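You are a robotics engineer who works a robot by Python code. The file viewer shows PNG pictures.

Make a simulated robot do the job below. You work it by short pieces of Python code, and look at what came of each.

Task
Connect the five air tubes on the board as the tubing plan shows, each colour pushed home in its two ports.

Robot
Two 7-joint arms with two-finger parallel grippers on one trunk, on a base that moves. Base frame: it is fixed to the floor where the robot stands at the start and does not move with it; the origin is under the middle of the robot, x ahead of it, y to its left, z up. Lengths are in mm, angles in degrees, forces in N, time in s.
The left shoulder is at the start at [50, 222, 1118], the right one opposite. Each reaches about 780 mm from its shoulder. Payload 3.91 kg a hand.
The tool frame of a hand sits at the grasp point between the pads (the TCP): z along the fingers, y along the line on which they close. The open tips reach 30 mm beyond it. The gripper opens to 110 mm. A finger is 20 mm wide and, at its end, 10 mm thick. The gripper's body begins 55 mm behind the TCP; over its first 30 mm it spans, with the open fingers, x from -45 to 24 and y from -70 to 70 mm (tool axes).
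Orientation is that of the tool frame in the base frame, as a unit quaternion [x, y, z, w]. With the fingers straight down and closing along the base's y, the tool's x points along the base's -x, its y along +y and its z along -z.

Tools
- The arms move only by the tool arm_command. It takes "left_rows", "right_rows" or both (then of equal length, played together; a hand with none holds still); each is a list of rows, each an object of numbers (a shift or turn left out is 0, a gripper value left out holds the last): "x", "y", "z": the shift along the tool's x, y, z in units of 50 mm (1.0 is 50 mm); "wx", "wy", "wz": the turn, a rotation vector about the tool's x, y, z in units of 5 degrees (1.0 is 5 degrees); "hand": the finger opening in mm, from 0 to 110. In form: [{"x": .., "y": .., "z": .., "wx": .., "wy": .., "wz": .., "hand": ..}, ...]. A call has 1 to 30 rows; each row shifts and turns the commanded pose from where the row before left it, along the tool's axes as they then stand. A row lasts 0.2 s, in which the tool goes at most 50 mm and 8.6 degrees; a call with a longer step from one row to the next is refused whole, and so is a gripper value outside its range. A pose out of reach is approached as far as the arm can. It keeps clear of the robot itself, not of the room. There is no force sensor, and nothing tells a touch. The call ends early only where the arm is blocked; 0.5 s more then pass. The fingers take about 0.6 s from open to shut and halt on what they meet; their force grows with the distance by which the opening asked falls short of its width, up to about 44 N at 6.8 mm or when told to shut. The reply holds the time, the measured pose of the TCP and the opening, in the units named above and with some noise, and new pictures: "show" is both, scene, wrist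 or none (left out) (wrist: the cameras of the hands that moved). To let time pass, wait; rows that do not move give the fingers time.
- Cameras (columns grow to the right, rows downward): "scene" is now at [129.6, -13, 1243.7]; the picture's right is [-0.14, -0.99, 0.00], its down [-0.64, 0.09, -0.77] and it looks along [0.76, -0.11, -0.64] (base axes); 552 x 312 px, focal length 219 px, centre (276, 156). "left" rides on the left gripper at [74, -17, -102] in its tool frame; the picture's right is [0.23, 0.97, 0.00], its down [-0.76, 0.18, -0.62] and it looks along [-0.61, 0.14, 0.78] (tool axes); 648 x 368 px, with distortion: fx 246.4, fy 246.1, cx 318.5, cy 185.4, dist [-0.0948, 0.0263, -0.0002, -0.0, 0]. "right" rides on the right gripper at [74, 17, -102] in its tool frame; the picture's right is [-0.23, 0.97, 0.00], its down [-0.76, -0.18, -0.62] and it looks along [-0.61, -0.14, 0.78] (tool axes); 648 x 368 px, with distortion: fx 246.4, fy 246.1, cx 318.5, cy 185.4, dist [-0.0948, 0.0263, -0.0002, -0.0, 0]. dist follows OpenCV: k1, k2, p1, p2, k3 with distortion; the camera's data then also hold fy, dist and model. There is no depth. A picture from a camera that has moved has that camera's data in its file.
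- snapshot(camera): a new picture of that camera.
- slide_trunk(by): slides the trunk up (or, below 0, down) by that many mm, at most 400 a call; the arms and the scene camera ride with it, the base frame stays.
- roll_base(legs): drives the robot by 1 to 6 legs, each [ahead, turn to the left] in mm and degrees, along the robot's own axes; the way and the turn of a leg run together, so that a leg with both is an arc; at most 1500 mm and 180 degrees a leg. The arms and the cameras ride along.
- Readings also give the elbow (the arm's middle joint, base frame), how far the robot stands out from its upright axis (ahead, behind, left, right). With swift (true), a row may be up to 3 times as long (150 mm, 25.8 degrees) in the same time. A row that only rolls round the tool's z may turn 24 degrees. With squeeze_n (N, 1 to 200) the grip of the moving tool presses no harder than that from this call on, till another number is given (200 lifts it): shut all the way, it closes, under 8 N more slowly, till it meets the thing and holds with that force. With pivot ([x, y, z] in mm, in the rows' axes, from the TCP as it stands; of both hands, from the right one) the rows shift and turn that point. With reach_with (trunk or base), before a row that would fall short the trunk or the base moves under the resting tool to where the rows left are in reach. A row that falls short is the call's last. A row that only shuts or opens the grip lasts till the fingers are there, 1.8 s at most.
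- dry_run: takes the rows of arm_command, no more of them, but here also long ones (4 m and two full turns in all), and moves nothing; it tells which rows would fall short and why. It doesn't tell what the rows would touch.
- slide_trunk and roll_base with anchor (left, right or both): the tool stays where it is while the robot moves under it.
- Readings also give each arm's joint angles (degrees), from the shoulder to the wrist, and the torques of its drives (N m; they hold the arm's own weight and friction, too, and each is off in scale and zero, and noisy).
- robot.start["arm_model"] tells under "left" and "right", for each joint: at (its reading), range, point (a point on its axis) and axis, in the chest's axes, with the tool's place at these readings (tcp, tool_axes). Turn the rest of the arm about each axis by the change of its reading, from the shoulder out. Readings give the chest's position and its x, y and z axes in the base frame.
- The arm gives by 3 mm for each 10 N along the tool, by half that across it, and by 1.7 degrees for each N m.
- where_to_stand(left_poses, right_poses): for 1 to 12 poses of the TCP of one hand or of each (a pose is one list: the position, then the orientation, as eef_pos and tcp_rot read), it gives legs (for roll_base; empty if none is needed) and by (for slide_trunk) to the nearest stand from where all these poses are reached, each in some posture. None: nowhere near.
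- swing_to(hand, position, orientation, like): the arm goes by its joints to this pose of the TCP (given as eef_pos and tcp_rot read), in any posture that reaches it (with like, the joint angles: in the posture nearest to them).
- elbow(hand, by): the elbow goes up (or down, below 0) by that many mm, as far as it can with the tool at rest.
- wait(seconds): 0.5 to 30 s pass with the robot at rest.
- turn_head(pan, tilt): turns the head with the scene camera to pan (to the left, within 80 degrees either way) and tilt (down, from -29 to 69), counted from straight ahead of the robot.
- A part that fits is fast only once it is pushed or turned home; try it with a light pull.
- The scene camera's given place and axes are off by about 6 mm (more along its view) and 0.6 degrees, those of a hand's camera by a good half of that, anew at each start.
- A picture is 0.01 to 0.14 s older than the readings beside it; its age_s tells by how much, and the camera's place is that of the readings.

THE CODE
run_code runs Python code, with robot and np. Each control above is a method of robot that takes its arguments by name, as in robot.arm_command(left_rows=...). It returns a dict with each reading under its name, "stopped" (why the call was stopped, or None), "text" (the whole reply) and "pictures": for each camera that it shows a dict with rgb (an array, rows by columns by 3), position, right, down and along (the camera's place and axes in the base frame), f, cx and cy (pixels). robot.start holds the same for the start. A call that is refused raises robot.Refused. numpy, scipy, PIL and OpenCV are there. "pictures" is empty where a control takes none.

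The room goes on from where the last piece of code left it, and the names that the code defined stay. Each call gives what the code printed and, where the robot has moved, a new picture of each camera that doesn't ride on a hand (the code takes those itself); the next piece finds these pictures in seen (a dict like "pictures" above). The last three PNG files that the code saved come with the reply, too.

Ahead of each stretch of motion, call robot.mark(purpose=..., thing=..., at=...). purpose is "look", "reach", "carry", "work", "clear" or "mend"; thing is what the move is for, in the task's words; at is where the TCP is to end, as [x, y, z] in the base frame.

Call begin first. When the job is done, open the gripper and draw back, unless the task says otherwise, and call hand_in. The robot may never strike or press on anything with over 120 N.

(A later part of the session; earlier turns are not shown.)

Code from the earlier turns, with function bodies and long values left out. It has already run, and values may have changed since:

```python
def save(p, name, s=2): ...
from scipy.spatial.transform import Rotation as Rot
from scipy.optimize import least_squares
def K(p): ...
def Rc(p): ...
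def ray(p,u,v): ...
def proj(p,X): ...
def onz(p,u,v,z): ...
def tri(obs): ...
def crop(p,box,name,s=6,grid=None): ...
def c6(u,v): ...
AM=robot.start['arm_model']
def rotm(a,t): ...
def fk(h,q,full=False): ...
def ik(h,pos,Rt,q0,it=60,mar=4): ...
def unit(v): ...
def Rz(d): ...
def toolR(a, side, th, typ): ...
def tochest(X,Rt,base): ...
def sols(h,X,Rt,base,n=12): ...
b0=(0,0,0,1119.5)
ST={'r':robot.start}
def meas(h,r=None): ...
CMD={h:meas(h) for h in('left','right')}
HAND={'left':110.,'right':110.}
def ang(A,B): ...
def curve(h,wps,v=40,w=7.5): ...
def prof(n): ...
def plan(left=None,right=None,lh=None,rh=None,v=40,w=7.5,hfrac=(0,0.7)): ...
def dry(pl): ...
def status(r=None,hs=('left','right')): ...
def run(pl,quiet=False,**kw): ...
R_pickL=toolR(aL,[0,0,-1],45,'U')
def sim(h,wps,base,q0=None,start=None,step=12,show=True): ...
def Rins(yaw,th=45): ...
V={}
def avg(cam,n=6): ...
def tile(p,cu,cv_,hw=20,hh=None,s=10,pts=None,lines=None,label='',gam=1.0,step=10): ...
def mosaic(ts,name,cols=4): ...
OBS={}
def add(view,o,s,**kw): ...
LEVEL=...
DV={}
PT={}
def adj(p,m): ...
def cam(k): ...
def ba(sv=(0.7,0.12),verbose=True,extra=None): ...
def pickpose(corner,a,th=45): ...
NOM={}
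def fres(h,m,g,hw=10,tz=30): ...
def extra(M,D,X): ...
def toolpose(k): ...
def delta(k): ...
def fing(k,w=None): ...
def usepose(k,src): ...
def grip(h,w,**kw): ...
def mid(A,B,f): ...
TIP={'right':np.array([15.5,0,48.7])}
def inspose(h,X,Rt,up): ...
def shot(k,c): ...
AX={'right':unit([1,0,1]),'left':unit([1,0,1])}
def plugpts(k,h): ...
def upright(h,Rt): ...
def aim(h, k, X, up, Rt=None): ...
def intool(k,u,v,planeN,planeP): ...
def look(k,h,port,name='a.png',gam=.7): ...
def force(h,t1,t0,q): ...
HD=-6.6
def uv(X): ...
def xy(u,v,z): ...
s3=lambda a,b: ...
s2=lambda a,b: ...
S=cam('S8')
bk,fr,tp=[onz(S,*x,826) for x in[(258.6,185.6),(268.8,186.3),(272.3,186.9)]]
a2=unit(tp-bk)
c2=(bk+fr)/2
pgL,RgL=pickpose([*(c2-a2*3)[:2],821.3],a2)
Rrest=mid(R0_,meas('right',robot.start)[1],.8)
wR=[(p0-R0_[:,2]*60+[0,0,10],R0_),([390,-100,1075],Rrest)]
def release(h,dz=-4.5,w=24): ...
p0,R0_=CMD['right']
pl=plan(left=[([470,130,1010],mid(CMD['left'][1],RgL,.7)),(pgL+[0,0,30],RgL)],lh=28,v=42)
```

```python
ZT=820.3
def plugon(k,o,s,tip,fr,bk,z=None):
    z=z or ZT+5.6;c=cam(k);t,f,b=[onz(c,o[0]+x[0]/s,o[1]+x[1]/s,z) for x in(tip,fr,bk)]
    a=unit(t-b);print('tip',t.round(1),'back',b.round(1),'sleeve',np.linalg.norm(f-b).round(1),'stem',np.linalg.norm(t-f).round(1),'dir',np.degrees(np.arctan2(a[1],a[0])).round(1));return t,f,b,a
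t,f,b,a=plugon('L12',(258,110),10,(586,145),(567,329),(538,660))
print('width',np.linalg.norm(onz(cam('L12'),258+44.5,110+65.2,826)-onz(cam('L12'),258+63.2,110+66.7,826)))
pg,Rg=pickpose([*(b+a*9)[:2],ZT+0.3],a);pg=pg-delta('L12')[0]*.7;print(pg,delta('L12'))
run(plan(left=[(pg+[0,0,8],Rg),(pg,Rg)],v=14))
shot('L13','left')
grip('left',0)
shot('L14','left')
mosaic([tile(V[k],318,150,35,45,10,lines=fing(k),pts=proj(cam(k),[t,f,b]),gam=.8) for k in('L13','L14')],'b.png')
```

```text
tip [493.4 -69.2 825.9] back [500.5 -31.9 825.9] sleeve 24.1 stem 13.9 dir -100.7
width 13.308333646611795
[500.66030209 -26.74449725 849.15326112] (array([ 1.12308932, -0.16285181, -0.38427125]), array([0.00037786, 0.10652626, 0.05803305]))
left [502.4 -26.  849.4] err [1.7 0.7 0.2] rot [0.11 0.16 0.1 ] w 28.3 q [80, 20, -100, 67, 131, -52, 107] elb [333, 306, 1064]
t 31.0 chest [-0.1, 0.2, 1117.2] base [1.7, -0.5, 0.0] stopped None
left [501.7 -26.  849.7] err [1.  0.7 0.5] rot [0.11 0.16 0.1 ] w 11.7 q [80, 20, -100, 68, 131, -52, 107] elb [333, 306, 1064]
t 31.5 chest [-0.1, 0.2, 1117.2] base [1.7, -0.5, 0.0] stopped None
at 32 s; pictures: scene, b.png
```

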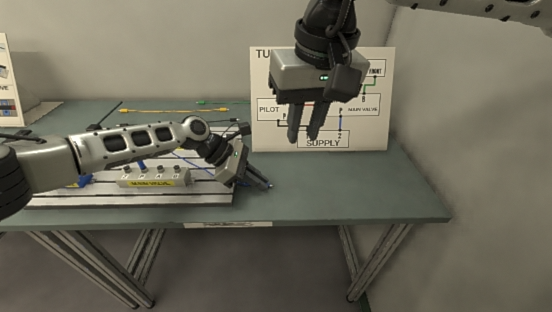

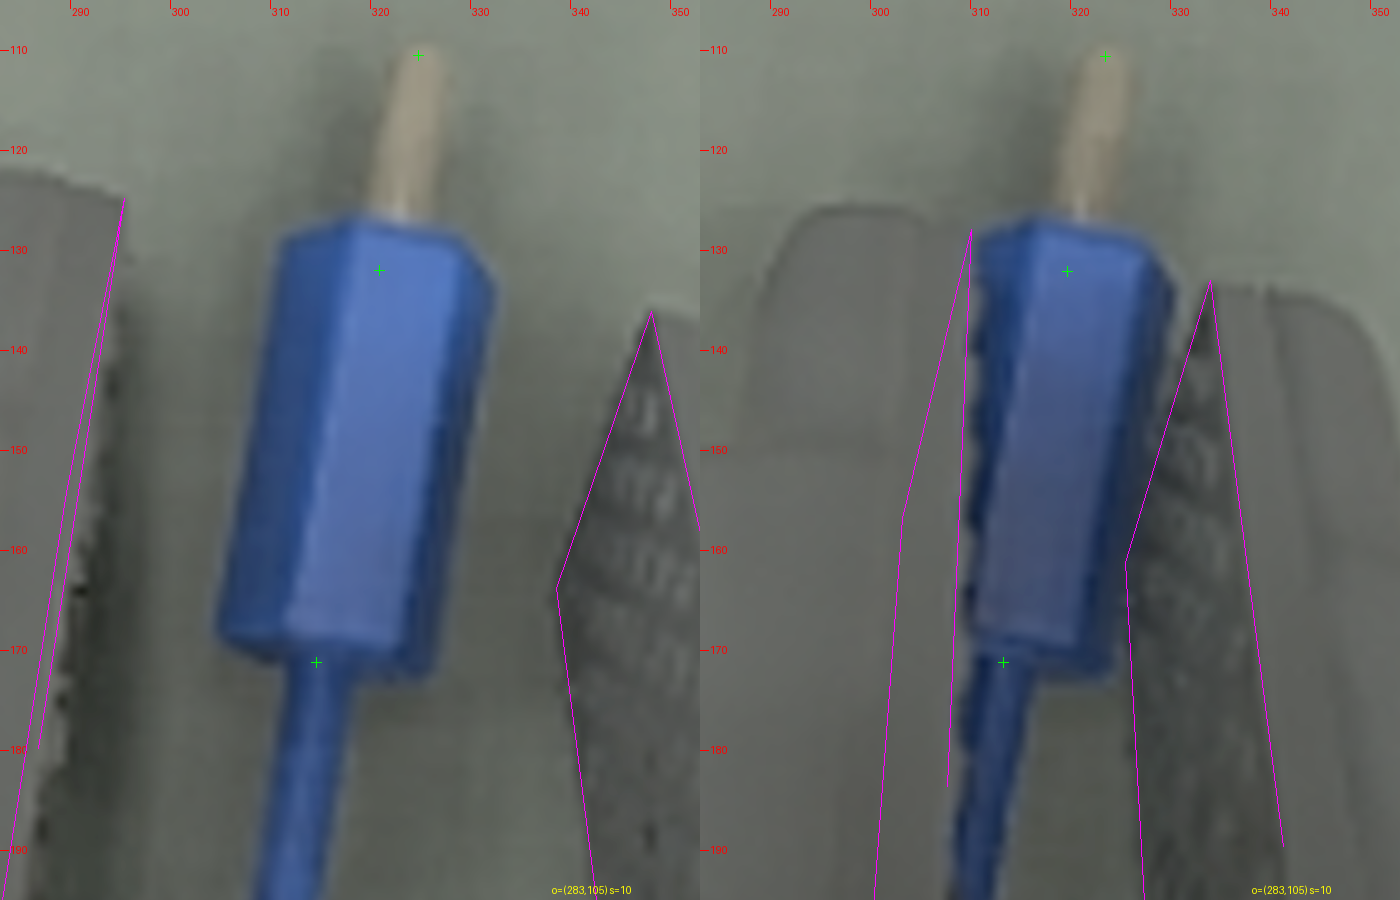

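```python
def holdcal(k,tip,bk,z=None):
    h=V[k]['cam'];z=z or ZT+5.6;p,Rt=toolpose(k);t,b=[Rt.T@(onz(cam(k),*x,z)-p) for x in(tip,bk)]
    TIP[h]=t;AX[h]=unit(t-b);print('TIP',t.round(2),'back',b.round(2),'len',np.linalg.norm(t-b).round(1),AX[h].round(3))
holdcal('L14',(323.8,109.5),(313.3,170.6))
Ri=upright('left',Rins(-30));p0,R0_=CMD['left'];ph=inspose('left',PT['S2'],Ri,28)
wps=[(p0+[0,3,40],R0_),([540,90,1010],mid(R0_,Ri,.35)),([575,290,1030],mid(R0_,Ri,.8)),(ph+[5,-8,22],Ri),(ph,Ri)]
sim('left',wps+[(ph-[0,0,56],Ri)],b0)
pl=plan(left=wps,v=38,w=7.5);r=dry(pl)
if r.get('every row is in reach') or 'every row is in reach' in r['text']:
    robot.mark(purpose='carry',thing='blue tube',at=ph.tolist());run(pl)
    shot('L15','left');shot('S15','scene');shot('R15','right');save(V['L15'],'a.png');save(V['S15'],'c.png',3)
    X=plugpts('L15','left');tile(V['L15'],320,120,50,70,8,pts=proj(cam('L15'),np.r_[X,[PT['S2']]]),gam=.7).save('b.png')
```

```text
TIP [14.88  0.1  48.45] back [-12.26  -0.09  21.39] len 38.3 [0.708 0.005 0.706]
left [501. -24. 889.] [84, 22, -99, 72, 131, -53, 111] worst 0.0 elb [ 332.  313. 1087.]
left [ 540.   90. 1010.] [102, 31, -98, 75, 119, -71, 81] worst 0.0 elb [ 310.  360. 1171.]
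left [ 575.  290. 1030.] [103, 57, -96, 84, 101, -62, 19] worst 0.0 elb [ 224.  462. 1158.]
left [551. 416. 976.] [91, 75, -93, 83, 112, -47, -31] worst 0.0 elb [ 147.  504. 1120.]
left [546. 424. 954.] [88, 76, -94, 82, 114, -44, -34] worst 0.0 elb [ 143.  506. 1115.]
left [546. 424. 898.] [81, 74, -95, 80, 119, -37, -41] worst 0.0 elb [ 150.  503. 1102.]
21 rows: every row is in reach
left [546.4 425.  954. ] err [0.2 0.5 0.3] rot [ 0.12 -0.19  0.33] w 11.6 q [88, 76, -94, 83, 114, -44, -34] elb [144, 506, 1115]
t 36.2 chest [0.5, 0.5, 1119.0] base [1.7, -0.5, 0.0] stopped None
at 36 s; pictures: scene, a.png, c.png, b.png
```

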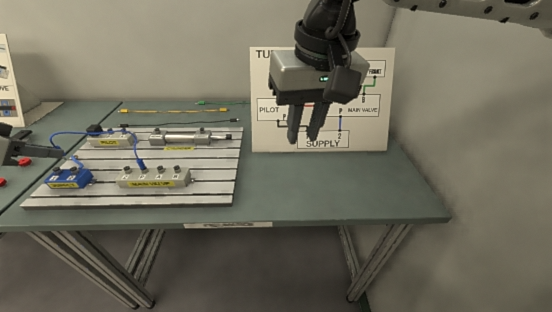

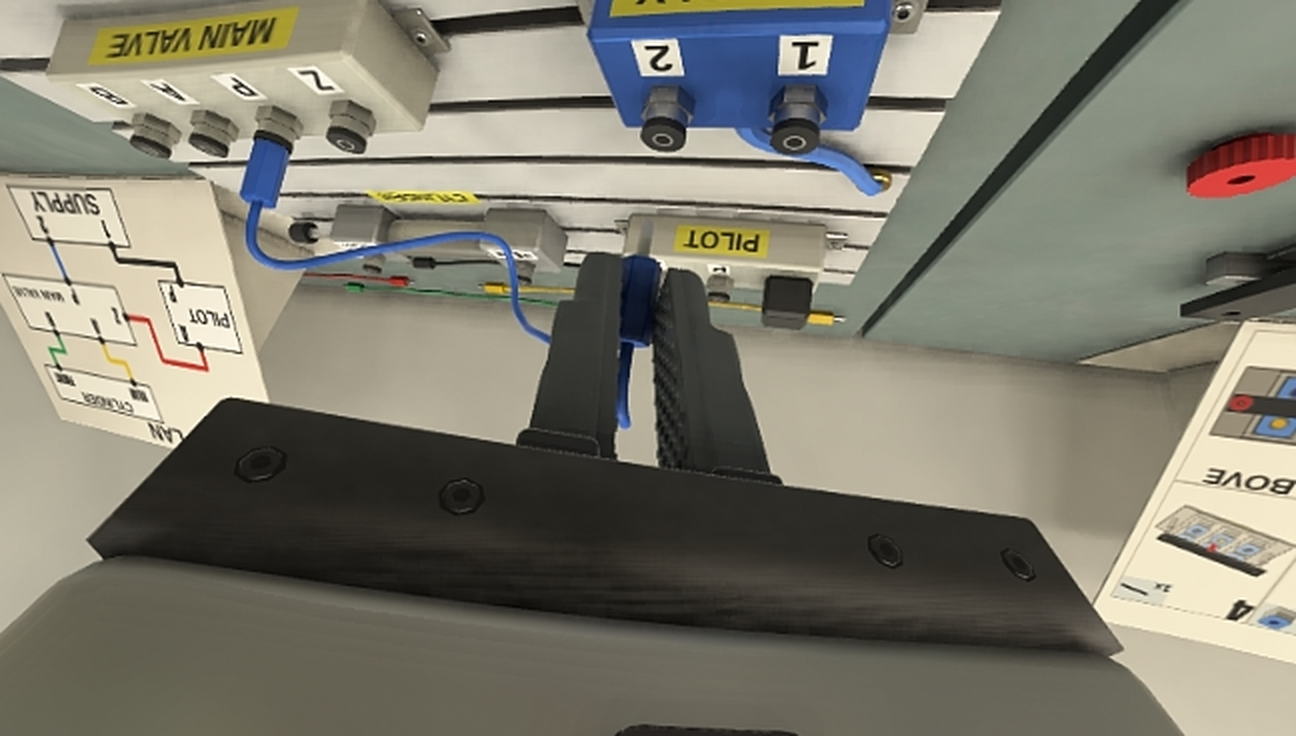

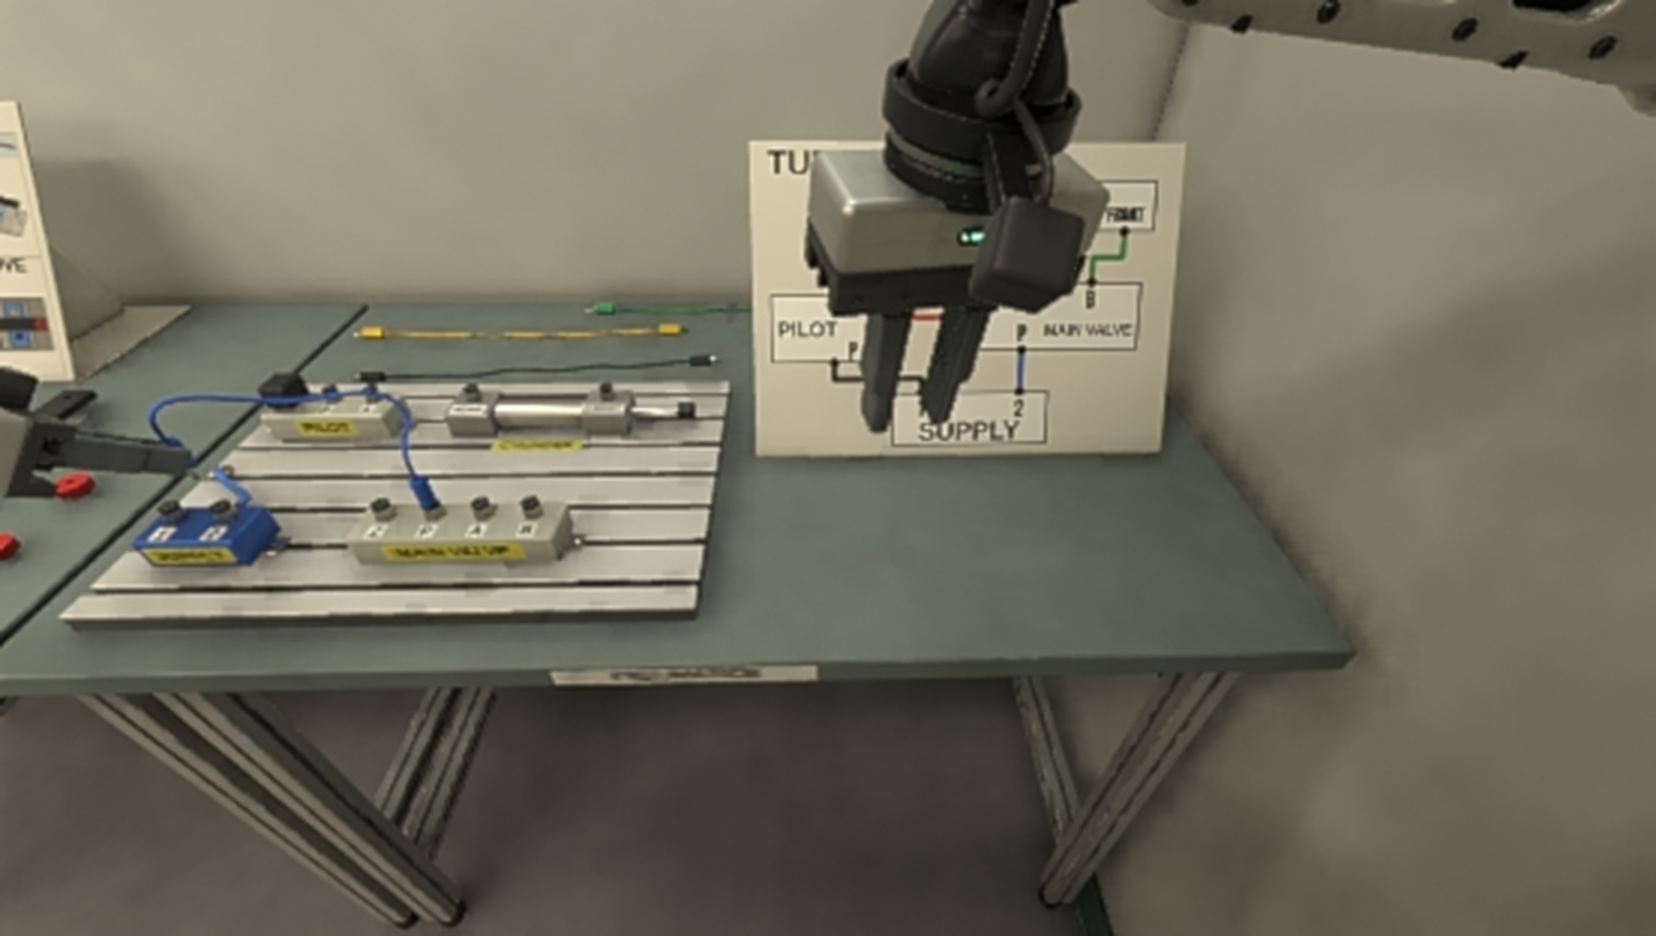

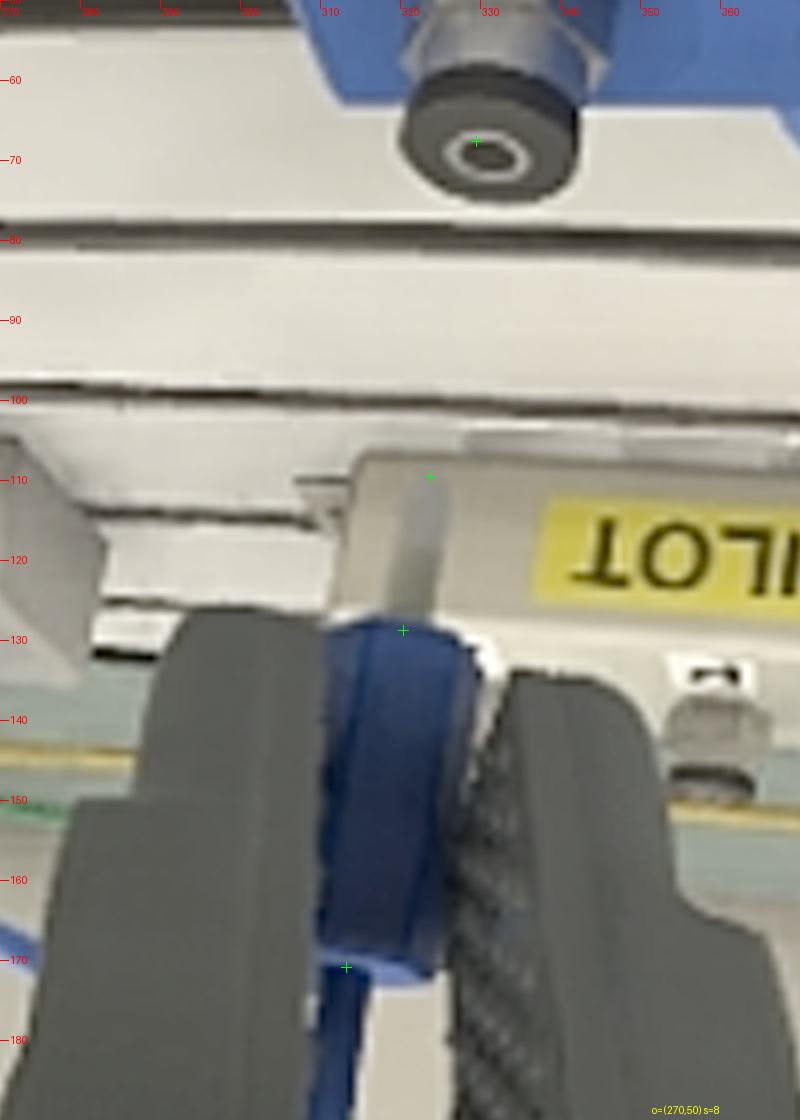

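```python
from scipy.ndimage import map_coordinates
def findport(k,n,rng_=5,guess=None):
    c=cam(k);g=V[k]['rgb'].astype(float).mean(2);X=PT[n];th=np.linspace(0,2*np.pi,36,endpoint=False);c0=proj(c,X)[0]
    ring=lambda r:proj(c,X+np.c_[r*np.cos(th),r*np.sin(th),0*th])-c0
    A,B,C=ring(2.75),ring(1.0),ring(4.5)
    s0=c0 if guess is None else np.array(guess,float)
    def sc(cs):
        f=lambda O:map_coordinates(g,[(cs[:,None,1]+O[None,:,1]),(cs[:,None,0]+O[None,:,0])],order=1)
        a,b,cc=f(A),f(B),f(C);return a.mean(1)-.5*b.mean(1)-.5*cc.mean(1)-.5*cc.std(1)
    for r_,st in((rng_,.5),(.6,.1)):
        d=np.arange(-r_,r_+1e-6,st);cs=s0+np.array(np.meshgrid(d,d)).reshape(2,-1).T;s=sc(cs);s0=cs[s.argmax()]
    return s0,s.max(),s0-c0
def ports(k,names,name='p.png',rng_=5,keep=True):
    ts=[]
    for n in names:
        c,s,d=findport(k,n,rng_);print(n,c.round(1),'score',s.round(1),'d',d.round(1))
        if keep: OBS[(k,n)]=tuple(c)
        ts.append(tile(V[k],*c,15,15,10,pts=[c],gam=.7,label=n))
    mosaic(ts,name,5)
ports('L15',['S2','S1','Z'])
tile(V['L15'],190,130,90,45,8,gam=.8).save('a.png')
```

```text
S2 [330.9  69.5] score 71.3 d [1.4 1.8]
S1 [396.7  70.8] score 75.3 d [-0.9 -0.2]
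Z [172.4  72. ] score 48.1 d [1.6 1. ]
at 36 s; pictures: p.png, a.png
```

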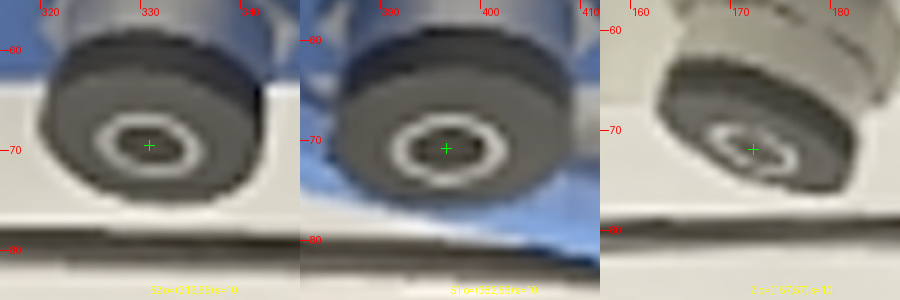

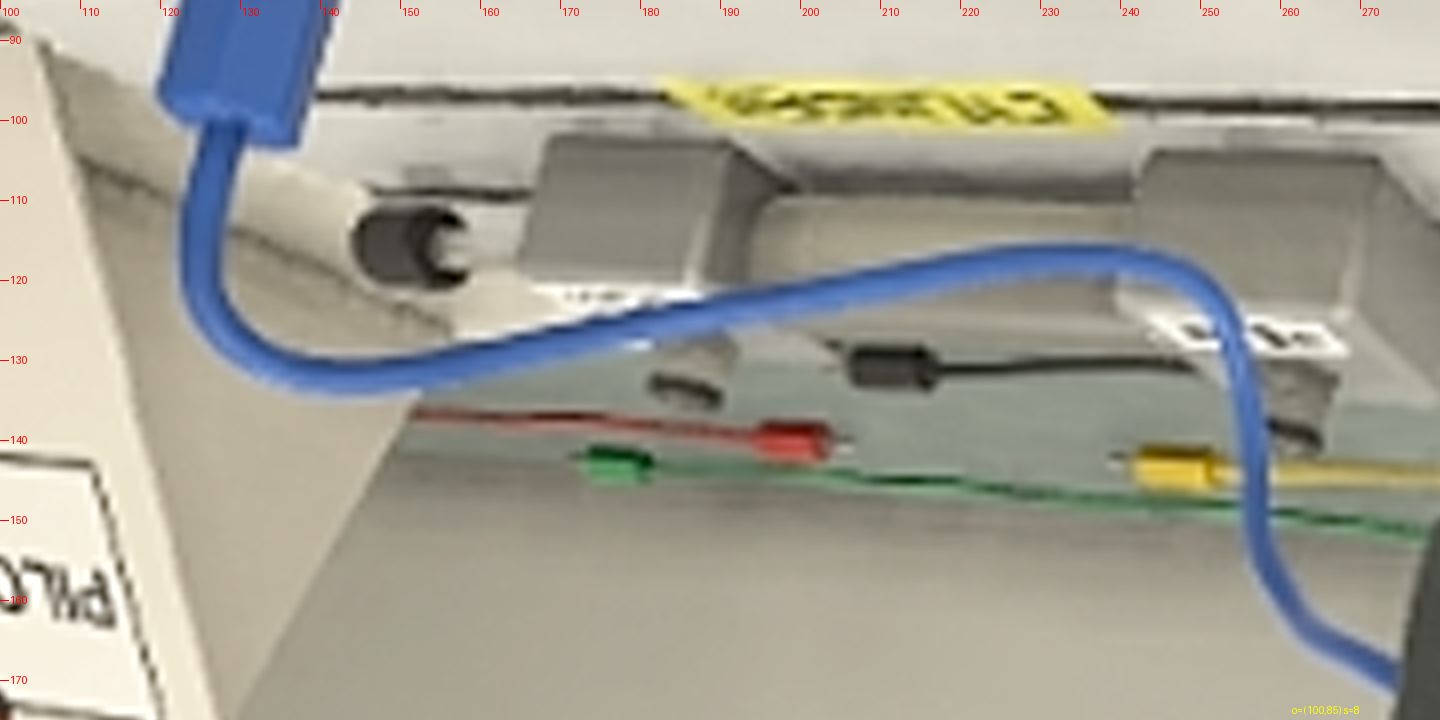

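```python
add('L15',(100,85),8,FRONT=(686,393),REAR=(1293,437))
LEVEL[0]=['B','A','P','Z','S1','S2']
ba(extra=extra,verbose=False);print({k:DV[k].round(2).tolist() for k in DV});print({n:uv(PT[n]).round(1).tolist() for n in['B','A','P','Z','S2','S1','FRONT','REAR','pA','pP']})
c=cam('L15')
for n,px in[('redL',(795,442)),('greenR',(618,465)),('yelR',(1178,468)),('blkR',(893,367)),('red far',(420,412))]: print(n,uv(onz(c,100+px[0]/8,85+px[1]/8,826)).round())
print('wedge rear',uv(onz(c,100+450/8,85+330/8,822)).round())
holdcal('L14',(323.8,109.5),(313.3,170.6))
tg=aim('left','L15',PT['S2'],3.5);print(tg[0])
run(plan(left=[tg],v=15))
look('L16','left','S2','b.png');ports('L16',['S2','S1'])
```

```text
{'L0': [0.34, -0.06, -0.12, -0.0, 0.11, 0.14], 'L1': [-0.52, -0.13, 0.12, 0.07, 0.01, -0.29], 'R0': [-0.03, -0.2, -0.15, 0.01, -0.02, 0.01], 'R1': [-0.23, -0.25, -0.89, 0.04, 0.05, -0.11], 'S1': [0.04, 0.05, -0.08, -0.02, 0.02, -0.03], 'R2': [-0.06, -0.04, 1.2, -0.01, -0.06, 0.04], 'R3': [0.32, 0.1, -0.21, -0.01, 0.03, 0.0], 'R5': [-0.42, 0.43, 0.27, -0.05, -0.02, 0.05], 'L6': [-0.49, -0.1, 0.4, 0.05, 0.01, -0.19], 'R6': [0.32, 0.08, -0.1, 0.01, 0.03, 0.01], 'L15': [-0.36, -0.47, -0.1, -0.03, -0.1, 0.05]}
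{'B': [515.7, 228.7, 881.6], 'A': [515.8, 268.6, 881.7], 'P': [515.8, 308.5, 881.7], 'Z': [515.8, 348.3, 881.7], 'S2': [515.7, 475.2, 881.7], 'S1': [515.8, 515.3, 881.7], 'FRONT': [685.5, 205.6, 880.8], 'REAR': [686.6, 340.9, 880.7], 'pA': [686.2, 440.8, 881.3], 'pP': [686.2, 480.9, 881.3]}
redL [918.  23. 826.]
greenR [ 973. -110.  826.]
yelR [910. 178. 826.]
blkR [829. 132. 826.]
red far [ 919. -153.  826.]
wedge rear [833. -43. 822.]
TIP [14.88  0.1  48.45] back [-12.26  -0.09  21.38] len 38.3 [0.708 0.005 0.706]
[546.46701932 424.75227919 929.91805513]
left [545.9 423.  931.1] err [-0.6 -1.8  1.2] rot [-0.16  0.09  0.13] w 11.6 q [85, 75, -94, 81, 116, -42, -36] elb [145, 501, 1108]
t 37.2 chest [0.4, 0.5, 1119.0] base [1.7, -0.5, 0.0] stopped None
tip - port [-0.7 -2.   4.6] torques [8.57, 0.42, 9.53, -0.33, 0.43, 0.66, -0.04]
S2 [324.5 104.2] score 39.2 d [-4.   1.1]
S1 [392.1 107.8] score 57.4 d [-3.9  0.6]
at 37 s; pictures: scene, b.png, p.png
```

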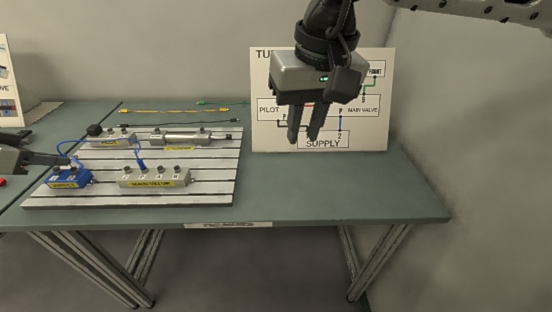

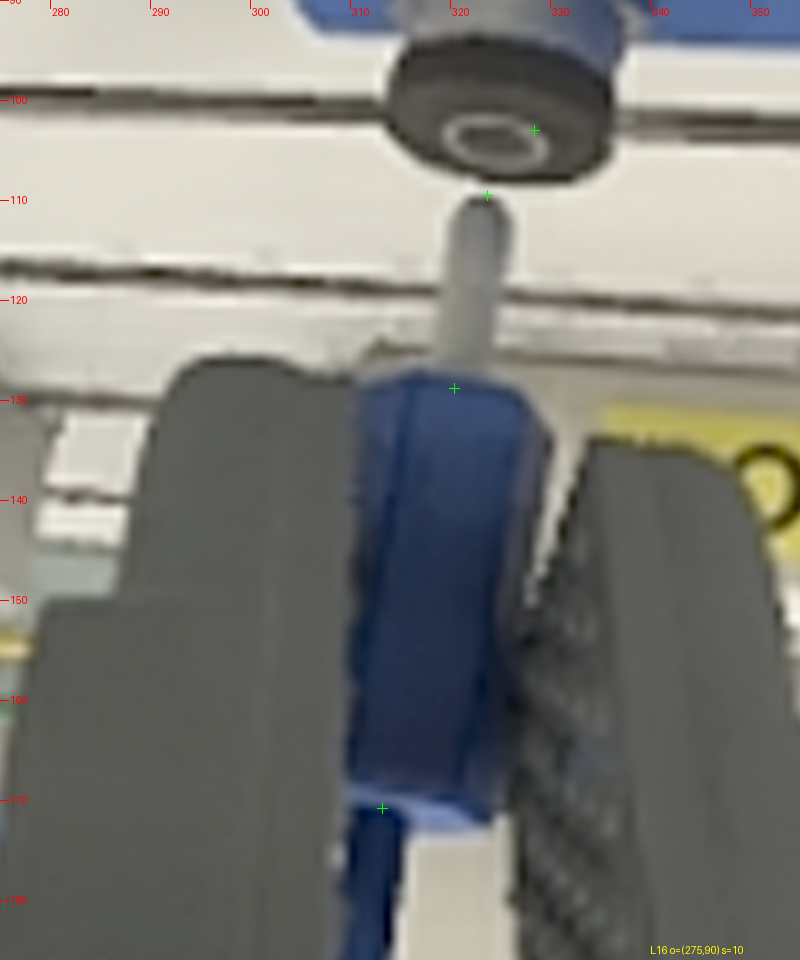

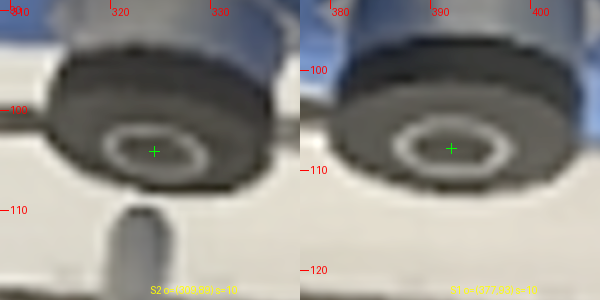

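```python
def usepose(k,src):
    p=V[k]
    if 'given' not in p: p['given']={x:p[x] for x in('position','right','down','along')}
    if src=='given' or p['cam']=='scene': p.update(p['given']);return
    n=NOM[p['cam']];g=p['given'];Rg=Rc(g)@Rc(n).T;tg_=np.array(g['position'])-Rg@n['position']
    src3=[p.get('cmd',(p['tcp'],p['Rt'])),(p['tcp'],p['Rt']),(tg_,Rg)]
    w={'cmd':[1,0,0],'tcp':[0,1,0],'mix':[.5,.25,.25],'free':[0,.5,.5]}[src]
    t=sum(a*x[0] for a,x in zip(w,src3));Rt=Rot.from_matrix([x[1] for x in src3]).mean(weights=w).as_matrix()
    p['position']=t+Rt@n['position'];p['right'],p['down'],p['along']=(Rt@Rc(n)).T
for src in['given','tcp','cmd','mix']:
    for k in V: usepose(k,src)
    ba(extra=extra,verbose=False);ks=[k for k in DV if k[0]!='S' and k!='L6'];D=np.array([DV[k] for k in ks])
    print(src,'rms',np.sqrt((D**2).mean(0)).round(2));holdcal('L14',(323.8,109.5),(313.3,170.6));print('   tip-port',(plugpts('L16','left')[0]-PT['S2']).round(2), 'R6 tip-port',(plugpts('R6','right')[0]-PT['P']).round(2))
```

```text
given rms [0.29 0.42 0.34 0.1  0.05 0.07]
TIP [1.517e+01 1.000e-02 4.762e+01] back [-11.78  -0.18  20.71] len 38.1 [0.708 0.005 0.707]
   tip-port [-0.48  0.35  3.85] R6 tip-port [-0.45  0.52  2.53]
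tcp rms [0.58 0.29 0.49 0.04 0.06 0.1 ]
TIP [14.88  0.11 48.45] back [-12.25  -0.09  21.4 ] len 38.3 [0.708 0.005 0.706]
   tip-port [0.02 0.08 3.65] R6 tip-port [0.15 0.93 2.2 ]
cmd rms [0.25 0.24 0.39 0.05 0.04 0.07]
TIP [15.06  0.07 47.95] back [-11.94  -0.19  20.95] len 38.2 [0.707 0.007 0.707]
   tip-port [-0.24  0.25  3.69] R6 tip-port [-0.37  0.56  2.5 ]
mix rms [0.2  0.22 0.37 0.05 0.04 0.07]
TIP [15.05  0.06 47.99] back [-11.98  -0.16  21.  ] len 38.2 [0.707 0.006 0.707]
   tip-port [-0.24  0.23  3.72] R6 tip-port [-0.26  0.64  2.43]
at 37 s; pictures: none, as the robot has not moved
```

```python
def shot(k,c):
    V[k]=avg(c);usepose(k,'mix');V[k]['tq']=ST['r'].get(c+'_joint torques');return V[k]
def enter(h,k,port,depth=6):
    e=plugpts(k,h)[0]-PT[port];print('tip-port',e.round(2));p0=CMD[h][0]-[e[0],e[1],0]
    INS[h]=dict(z0=p0[2]-e[2],T0=ST['r'][h+'_joint torques'])
    robot.mark(purpose='work',thing=THING,at=(p0-[0,0,e[2]+14]).tolist())
    run(plan(**{h:[(p0-[0,0,max(e[2]-1.5,.3)],None),(p0-[0,0,e[2]+depth],None)]},v=4.5))
def frc(h): return force(h,ST['r'][h+'_joint torques'],INS[h]['T0'],ST['r'][h+'_joint angles'])[0]
def press(h,k,over=14,pull=5):
    p=CMD[h][0].copy();p[2]=INS[h]['z0']-14-over
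    run(plan(**{h:[(p,None)]},v=7));print('press force',frc(h));shot(k+'a',h)
    p=p.copy();p[2]=INS[h]['z0']-14+pull
    run(plan(**{h:[(p,None)]},v=8));print('pull force',frc(h));shot(k+'b',h)
    mosaic([tile(V[k+x],318,134,25,45,10,gam=.55,label=k+x) for x in'ab'],'a.png')
INS={};THING='blue tube'
enter('left','L16','S2');print(frc('left'));look('L17','left','S2','b.png')
```

```text
tip-port [-0.24  0.23  3.72]
left [547.9 423.6 922.8] err [ 1.2 -0.9  2.6] rot [-0.1   0.07  0.28] w 11.6 q [84, 74, -94, 81, 116, -41, -37] elb [149, 503, 1106]
t 38.1 chest [0.2, 0.3, 1119.0] base [1.7, -0.5, 0.0] stopped None
[-0.2 -0.4  3. ]
tip - port [ 0.3 -0.  -4.8] torques [7.52, 0.53, 7.63, -0.46, 0.26, 0.53, -0.02]
at 38 s; pictures: scene, b.png
```

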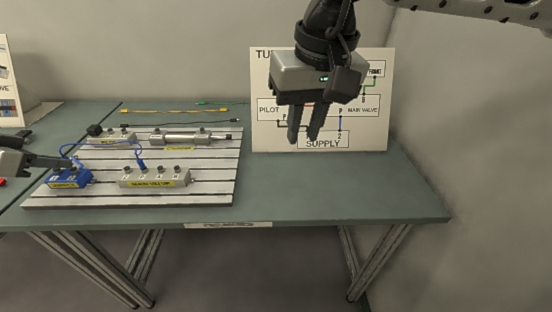

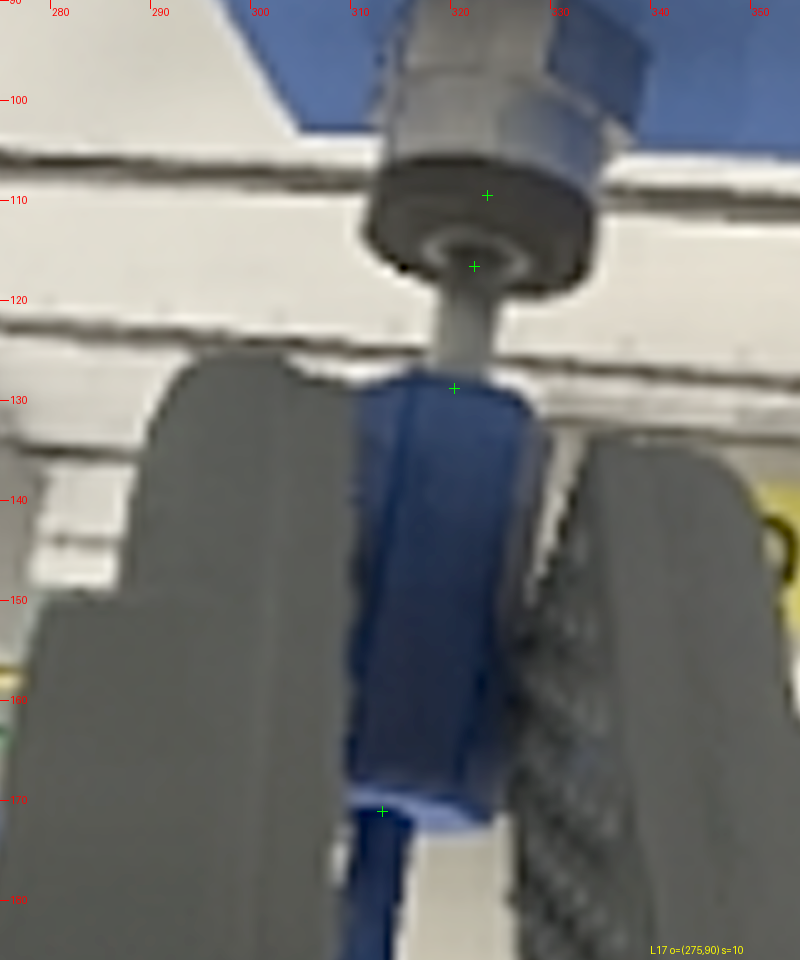

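```python
press('left','L18')
```

```text
left [546.8 424.9 913.5] err [ 0.1  0.4 15.3] rot [-0.59 -1.34  0.24] w 11.8 q [81, 74, -93, 80, 119, -38, -40] elb [146, 504, 1100]
t 39.4 chest [-2.3, -0.7, 1119.4] base [1.7, -0.5, 0.0] stopped None
press force [-1.4 -0.9 22.5]
left [548.2 424.5 912.7] err [ 1.5 -0.  -4.5] rot [ 0.09  0.35 -0.31] w 11.4 q [82, 74, -93, 80, 116, -40, -38] elb [151, 501, 1105]
t 40.4 chest [-0.4, -0.5, 1118.5] base [1.8, -0.5, 0.0] stopped None
pull force [ 4.5 -1.8 -8.1]
at 40 s; pictures: scene, a.png
```

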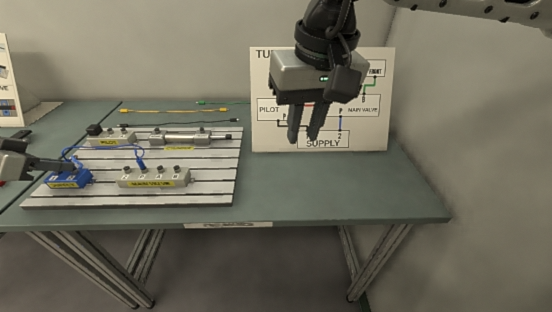

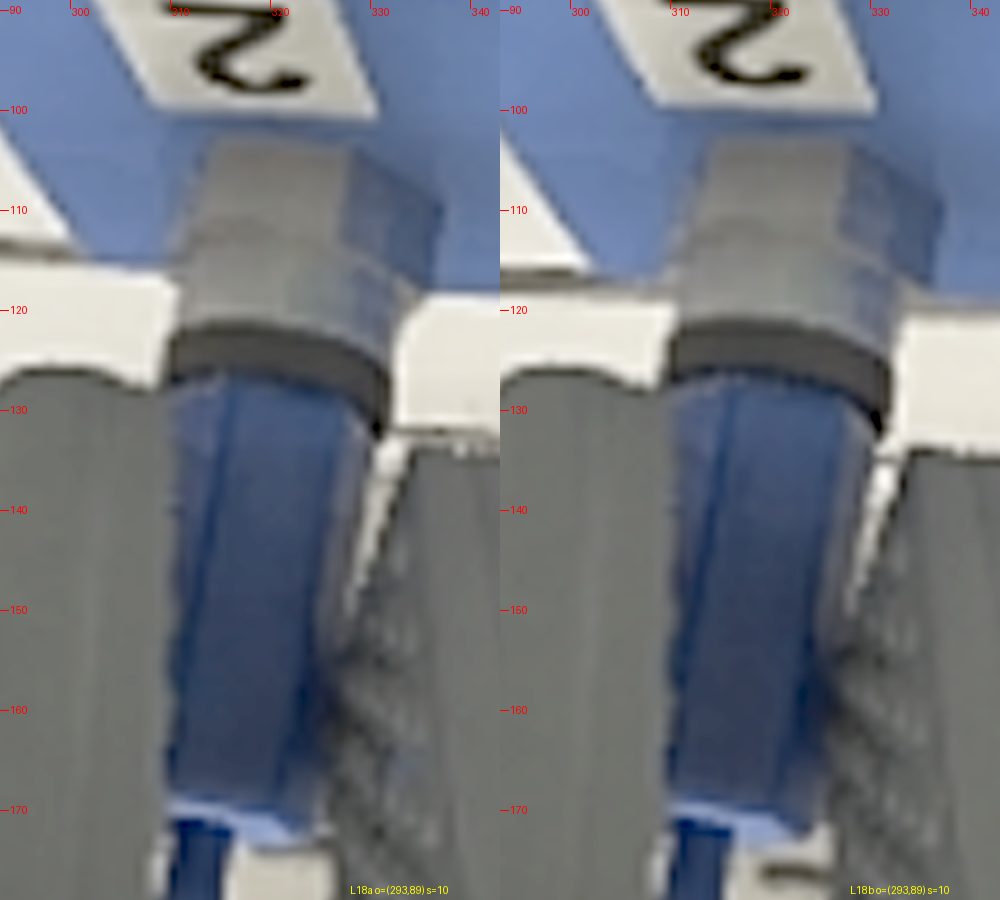

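```python
def onplane(c,u,v,n,d):
    o,r=ray(c,u,v);n=np.array(n,float);return o+r*(d-o@n)/(r@n)
ev=xy(0,1,0);eu=xy(1,0,0)
print('plan TR',uv(onplane(cam('S1'),*s3(1185,145),ev,-369)).round())
print('hip joint',onplane(cam('L1'),*s2(1045,215),[0,1,0],170).round(),'front of thigh head',onplane(cam('L1'),*s2(985,190),[0,1,0],150).round())
for k,px in[('L1',(1020,60)),('L1',(1027,135)),('R1',(88,500)),('R1',(70,410)),('R1',(100,720)),('L1',(1078,20)),('L1',(955,50)),('R1',(228,560))]:
    o,d=ray(cam(k),*s2(*px));print(k,px,[(o+d*(z-o[2])/d[2]).round()[:2].tolist() for z in(900,850,800,750,700)])
def pose7(p,Rt): return [*map(float,p),*map(float,Rot.from_matrix(Rt).as_quat())]
for nm,c,a in[('greenL',(966,283),ev),('yelR',(909,186),-ev),('blkR',(829,136),-ev)]:
    pz=pose7(*pickpose(xy(*c,821),a))
    for h in('left','right'):
        r=robot.where_to_stand(**{h+'_poses':[pz]});print(nm,h,r['text'])
mosaic([tile(V['L1'],500,80,110,80,4),tile(V['R1'],110,270,110,98,4,gam=.8)],'a.png')
```

```text
plan TR [ 802. -369. 1084.]
hip joint [-66. 170. 774.] front of thigh head [ 10. 150. 769.]
L1 (1020, 60) [[105.0, 113.0], [44.0, 60.0], [-18.0, 7.0], [-79.0, -46.0], [-141.0, -99.0]]
L1 (1027, 135) [[105.0, 180.0], [43.0, 138.0], [-18.0, 97.0], [-80.0, 56.0], [-141.0, 14.0]]
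R1 (88, 500) [[144.0, 33.0], [61.0, 46.0], [-22.0, 59.0], [-105.0, 71.0], [-187.0, 84.0]]
R1 (70, 410) [[139.0, 80.0], [54.0, 106.0], [-30.0, 131.0], [-114.0, 157.0], [-198.0, 183.0]]
R1 (100, 720) [[137.0, -66.0], [53.0, -81.0], [-32.0, -96.0], [-117.0, -111.0], [-201.0, -126.0]]
L1 (1078, 20) [[40.0, 61.0], [-33.0, -1.0], [-106.0, -63.0], [-179.0, -125.0], [-252.0, -187.0]]
L1 (955, 50) [[169.0, 118.0], [118.0, 67.0], [68.0, 15.0], [17.0, -37.0], [-33.0, -89.0]]
R1 (228, 560) [[220.0, -12.0], [159.0, -13.0], [97.0, -13.0], [36.0, -13.0], [-26.0, -13.0]]
greenL left legs: [[0.0, 36.9], [375.0, 0.0], [0.0, -126.9]]
by: -200.0
greenL right legs: [[0.0, 36.9], [375.0, 0.0], [0.0, -6.9]]
by: -200.0
yelR left legs: [[0.0, 14.0], [309.2, 0.0], [0.0, -44.0]]
by: -200.0
yelR right legs: [[0.0, 36.9], [375.0, 0.0], [0.0, 53.1]]
by: -200.0
blkR left legs: [[300.0, 0.0], [0.0, -15.0]]
by: -200.0
blkR right legs: [[0.0, 36.9], [375.0, 0.0], [0.0, -6.9]]
by: -200.0
at 40 s; pictures: scene, a.png
```

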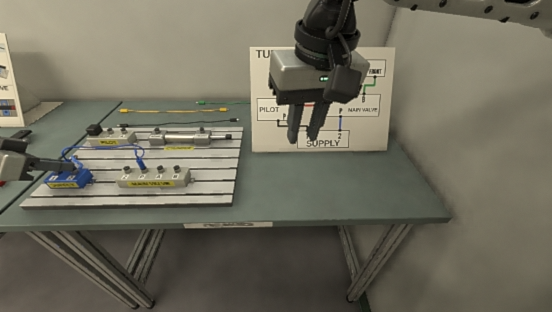

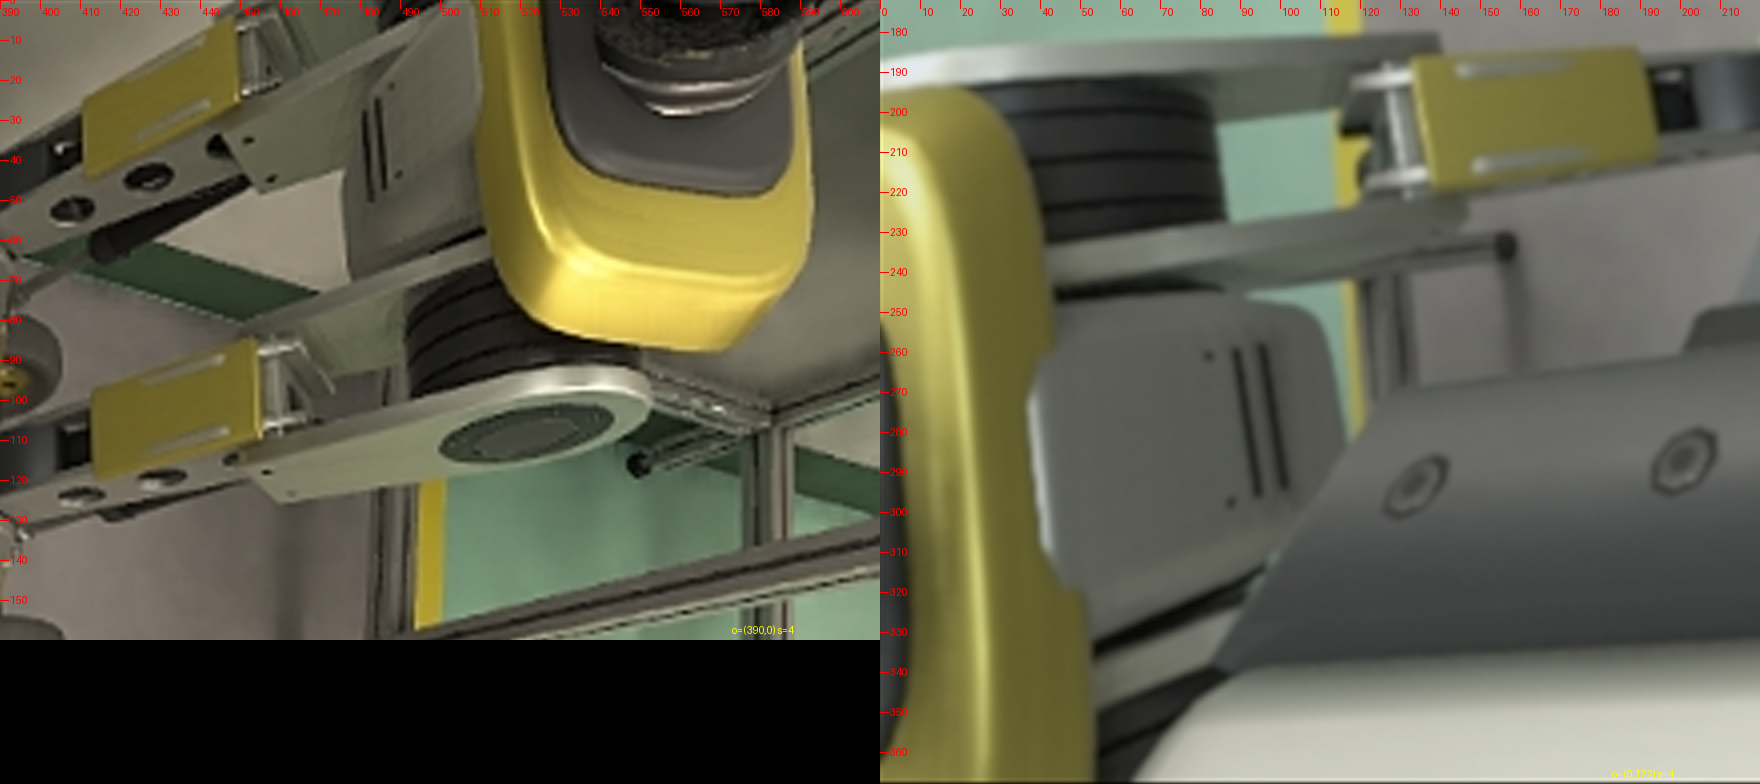

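```python
def stance(u,v,hd=0,cz=1119): p=xy(u,v,0);return (p[0],p[1],HD+hd,cz)
SEED={'left':[[88,60,-94,90,114,-44,-34],[90,20,-100,80,130,-50,100],[100,60,-100,120,100,-60,0],[90,20,-100,60,85,-100,-20]],'right':[[90,20,-100,90,-110,45,-130],[75,35,-85,100,-85,45,-30],[100,50,-100,125,-110,60,-150],[85,20,-100,60,-110,100,-30],[100,50,-100,125,-110,60,150]]}
def best(h,X,Rt,base):
    p,Rr=tochest(X,Rt,base);rg=np.array(AM[h]['range']);bb=None
    for q0 in SEED[h]:
        q,e1,e2=ik(h,p,Rr,q0,it=40)
        if e1<1 and e2<1:
            m=np.minimum(q-rg[:,0],rg[:,1]-q).min()
            if bb is None or m>bb[0]: bb=(m,q)
            if m>15:break
    return bb
TIPN=np.array([15,0,48.])
def insR(yaw): return Rins(yaw+HD)
for ub in(130,175):
  print('ub',ub);b=stance(ub,300)
  for n in['B','A','Z','S1','FRONT','REAR','pA','pP']:
    s=n.ljust(6)
    for h in('left','right'):
        s+=h[0]+':'
        for yaw in(-45,-30,-15,0,15,30,45):
            Rt=insR(yaw);x=best(h,PT[n]+[0,0,-5]-Rt@TIPN,Rt,b);s+='  --' if x is None else '%4d'%x[0]
        s+=' | '
    print(s)
```

```text
ub 130
B     l:  16  17  16  12   9   5  -- | r:  10  13  11   4  --  --  -- | 
A     l:  11  11  14  12   8   8   5 | r:  10  14  18  10   5   4   5 | 
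Z     l:   4  --  --   8  12  11   8 | r:   4   6  11  18  17  13  13 | 
S1    l:   7  --  --  --  --  --   4 | r:  --  --  --  --  --  10  16 | 
FRONT l:  37  33  27  20  11  --  -- | r:  24  22  27  25  26  35  11 | 
REAR  l:  37  38  38  40  29  19  14 | r:   4  13  21  28  30  32  33 | 
pA    l:  40  27  23  29  35  24  15 | r:  --  --  --  10  17  24  29 | 
pP    l:  43  32  23  28  33  27  16 | r:  --  --  --  --  10  16  21 | 
ub 175
B     l:   9  11  15   5   5  --  -- | r:   7  12   5  --  --  --  -- | 
A     l:   4   4   9   5  11   6   4 | r:   8  10  12   4  --  --  -- | 
Z     l:  --  --  --  --   8  12   7 | r:  --   5   9  13  12   7   6 | 
S1    l:  --  --  --  --  --  --  -- | r:  --  --  --  --  --   7  14 | 
FRONT l:  40  35  28  21  13   4  -- | r:  20  16  26  22  22  25  22 | 
REAR  l:  32  28  28  31  23  14   7 | r:   7  14  22  29  27  27  36 | 
pA    l:  30  24  21  22  26  18   9 | r:  --  --   4  11  18  25  31 | 
pP    l:  32  25  20  20  23  21  11 | r:  --  --  --   4  11  18  24 |
at 40 s; pictures: none, as the robot has not moved
```

```python
def drive(legs,u0=1.75,v0=-.3,h0=6.6):
    u,v,h=u0,v0,np.radians(h0);tr=[]
    for d,t in legs:
        for i in range(40):
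            h+=np.radians(t)/80;u+=d/40*np.cos(h);v+=d/40*np.sin(h);h+=np.radians(t)/80;tr.append((u,v,np.degrees(h)))
    return np.array(tr)
def mk(x): return [[70,x[0]-6.6],[x[1],0],[90,-x[0]],[140,0]]
s=least_squares(lambda x:drive(mk(x))[-1,:2]-[315,300],[70,200]);legs=mk(s.x);print(np.round(legs,1))
tr=drive(legs)
def sweep(pt): return np.array([(Rz(h)@[*pt,0])[:2]+[u,v] for u,v,h in tr])
for n,pt in[('hipR',(35,-200)),('hipL',(35,200)),('kneeL',(195,215)),('kneeR',(195,-215)),('tail',(-293,0)),('tailR',(-293,-200)),('Rhand',(390,-100)),('Relb',(276,-384))]:
    w=sweep(pt);print(n,'u',w[:,0].min().round(),w[:,0].max().round(),'v',w[:,1].min().round(),w[:,1].max().round(),'end',w[-1].round())
p0,R0_=CMD['left'];RL1=toolR([0,1,0],[0,0,-1],85,'U')
wL=[(p0-R0_[:,2]*60+[0,0,6],R0_),([430,270,1050],RL1)]
q,_=sim('left',wL,b0)
bF=stance(330,300);W=lambda X,b:Rz(b[2])@np.array(X,float)+[b[0],b[1],0]
st=(W([430,270,1050],bF),Rz(bF[2])@RL1)
pg,Rg=pickpose(xy(903,567,821),ev);sim('left',[(pg+[0,0,30],Rg),(pg,Rg)],bF,q,st)
st=(W(CMD['right'][0],bF),Rz(bF[2])@CMD['right'][1])
for yw in(10,20,30):
    pg,Rg=pickpose(xy(909,186,821),Rz(yw)@-ev);q,_=sim('right',[(pg+[0,0,30],Rg),(pg,Rg)],bF,None,st)
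Ri=insR(45);sim('right',[(pg+[0,0,60],Rg),(PT['REAR']+[0,0,30]-Ri@TIPN,Ri),(PT['REAR']+[0,0,-28]-Ri@TIPN,Ri)],bF,q,(pg,Rg))
```

```text
[[ 70.   68.1]
 [214.2   0. ]
 [ 90.  -74.7]
 [140.    0. ]]
hipR u 67.0 350.0 v -193.0 230.0 end [350. 100.]
hipL u -132.0 350.0 v 129.0 502.0 end [350. 500.]
kneeL u -104.0 510.0 v 241.0 575.0 end [510. 515.]
kneeR u 227.0 510.0 v -185.0 380.0 end [510.  85.]
tail u -286.0 31.0 v -240.0 300.0 end [ 22. 300.]
tailR u -258.0 224.0 v -333.0 100.0 end [ 22. 100.]
Rhand u 251.0 705.0 v -43.0 599.0 end [705. 200.]
Relb u 332.0 594.0 v -340.0 414.0 end [591. -84.]
left [510. 446. 966.] [87, 83, -90, 87, 115, -48, -36] worst 0.1 elb [ 106.  515. 1116.]
left [ 430.  270. 1050.] [107, 54, -89, 102, 99, -106, -42] worst 0.0 elb [ 231.  453. 1175.]
left [961. 445. 879.] [88, 13, -112, 52, 68, -100, -50] worst 0.0 elb [ 735.  489. 1103.]
left [961. 445. 849.] [85, 11, -113, 49, 67, -98, -49] worst 0.0 elb [ 734.  481. 1085.]
right [924.  94. 879.] [130, 11, -143, 80, -75, 74, -168] worst 441.9 elb [ 615.  -40. 1296.]
right [924.  94. 849.] [105, -6, -143, 86, -105, 74, -168] worst 289.4 elb [ 679.   43. 1178.]
right [921.  94. 879.] [110, -5, -143, 94, -111, 73, -168] worst 228.8 elb [ 672.   37. 1204.]
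right [921.  94. 849.] [105, -4, -143, 91, -113, 73, -168] worst 63.0 elb [ 678.   35. 1181.]
right [919.  93. 879.] [110, -3, -143, 99, -119, 73, -168] worst 207.0 elb [ 672.   29. 1207.]
right [919.  93. 849.] [105, -3, -143, 96, -121, 73, -168] worst 62.5 elb [ 678.   26. 1183.]
right [919.  93. 909.] [115, -4, -143, 102, -117, 72, -168] worst 64.7 elb [ 663.   33. 1230.]
right [702. 245. 955.] [102, 26, -108, 138, -139, 61, -96] worst 128.5 elb [ 642. -112. 1171.]
right [702. 245. 897.] [93, 25, -114, 135, -153, 61, -93] worst 0.1 elb [ 650. -106. 1125.]
at 40 s; pictures: none, as the robot has not moved
```

```python
robot.mark(purpose='clear',thing='blue tube',at=[420,320,1050])
release('left',w=26)
p0,R0_=CMD['left']
pl=plan(left=[(p0-R0_[:,2]*60+[0,0,6],R0_),([420,320,1050],RL1)],v=40);r=dry(pl)
assert 'every row' in r['text']
run(pl)
shot('L19','left');shot('S19','scene');save(V['L19'],'a.png');tile(V['S19'],120,150,110,65,6).save('b.png')
```

```text
14 rows: every row is in reach
left [ 421.3  320.2 1049.7] err [ 1.3  0.2 -0.3] rot [ 0.19  0.17 -0.07] w 25.6 q [108, 62, -89, 102, 98, -108, -49] elb [201, 475, 1165]
t 44.6 chest [-1.1, 0.7, 1116.6] base [1.7, -0.5, 0.0] stopped None
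at 45 s; pictures: scene, a.png, b.png
```

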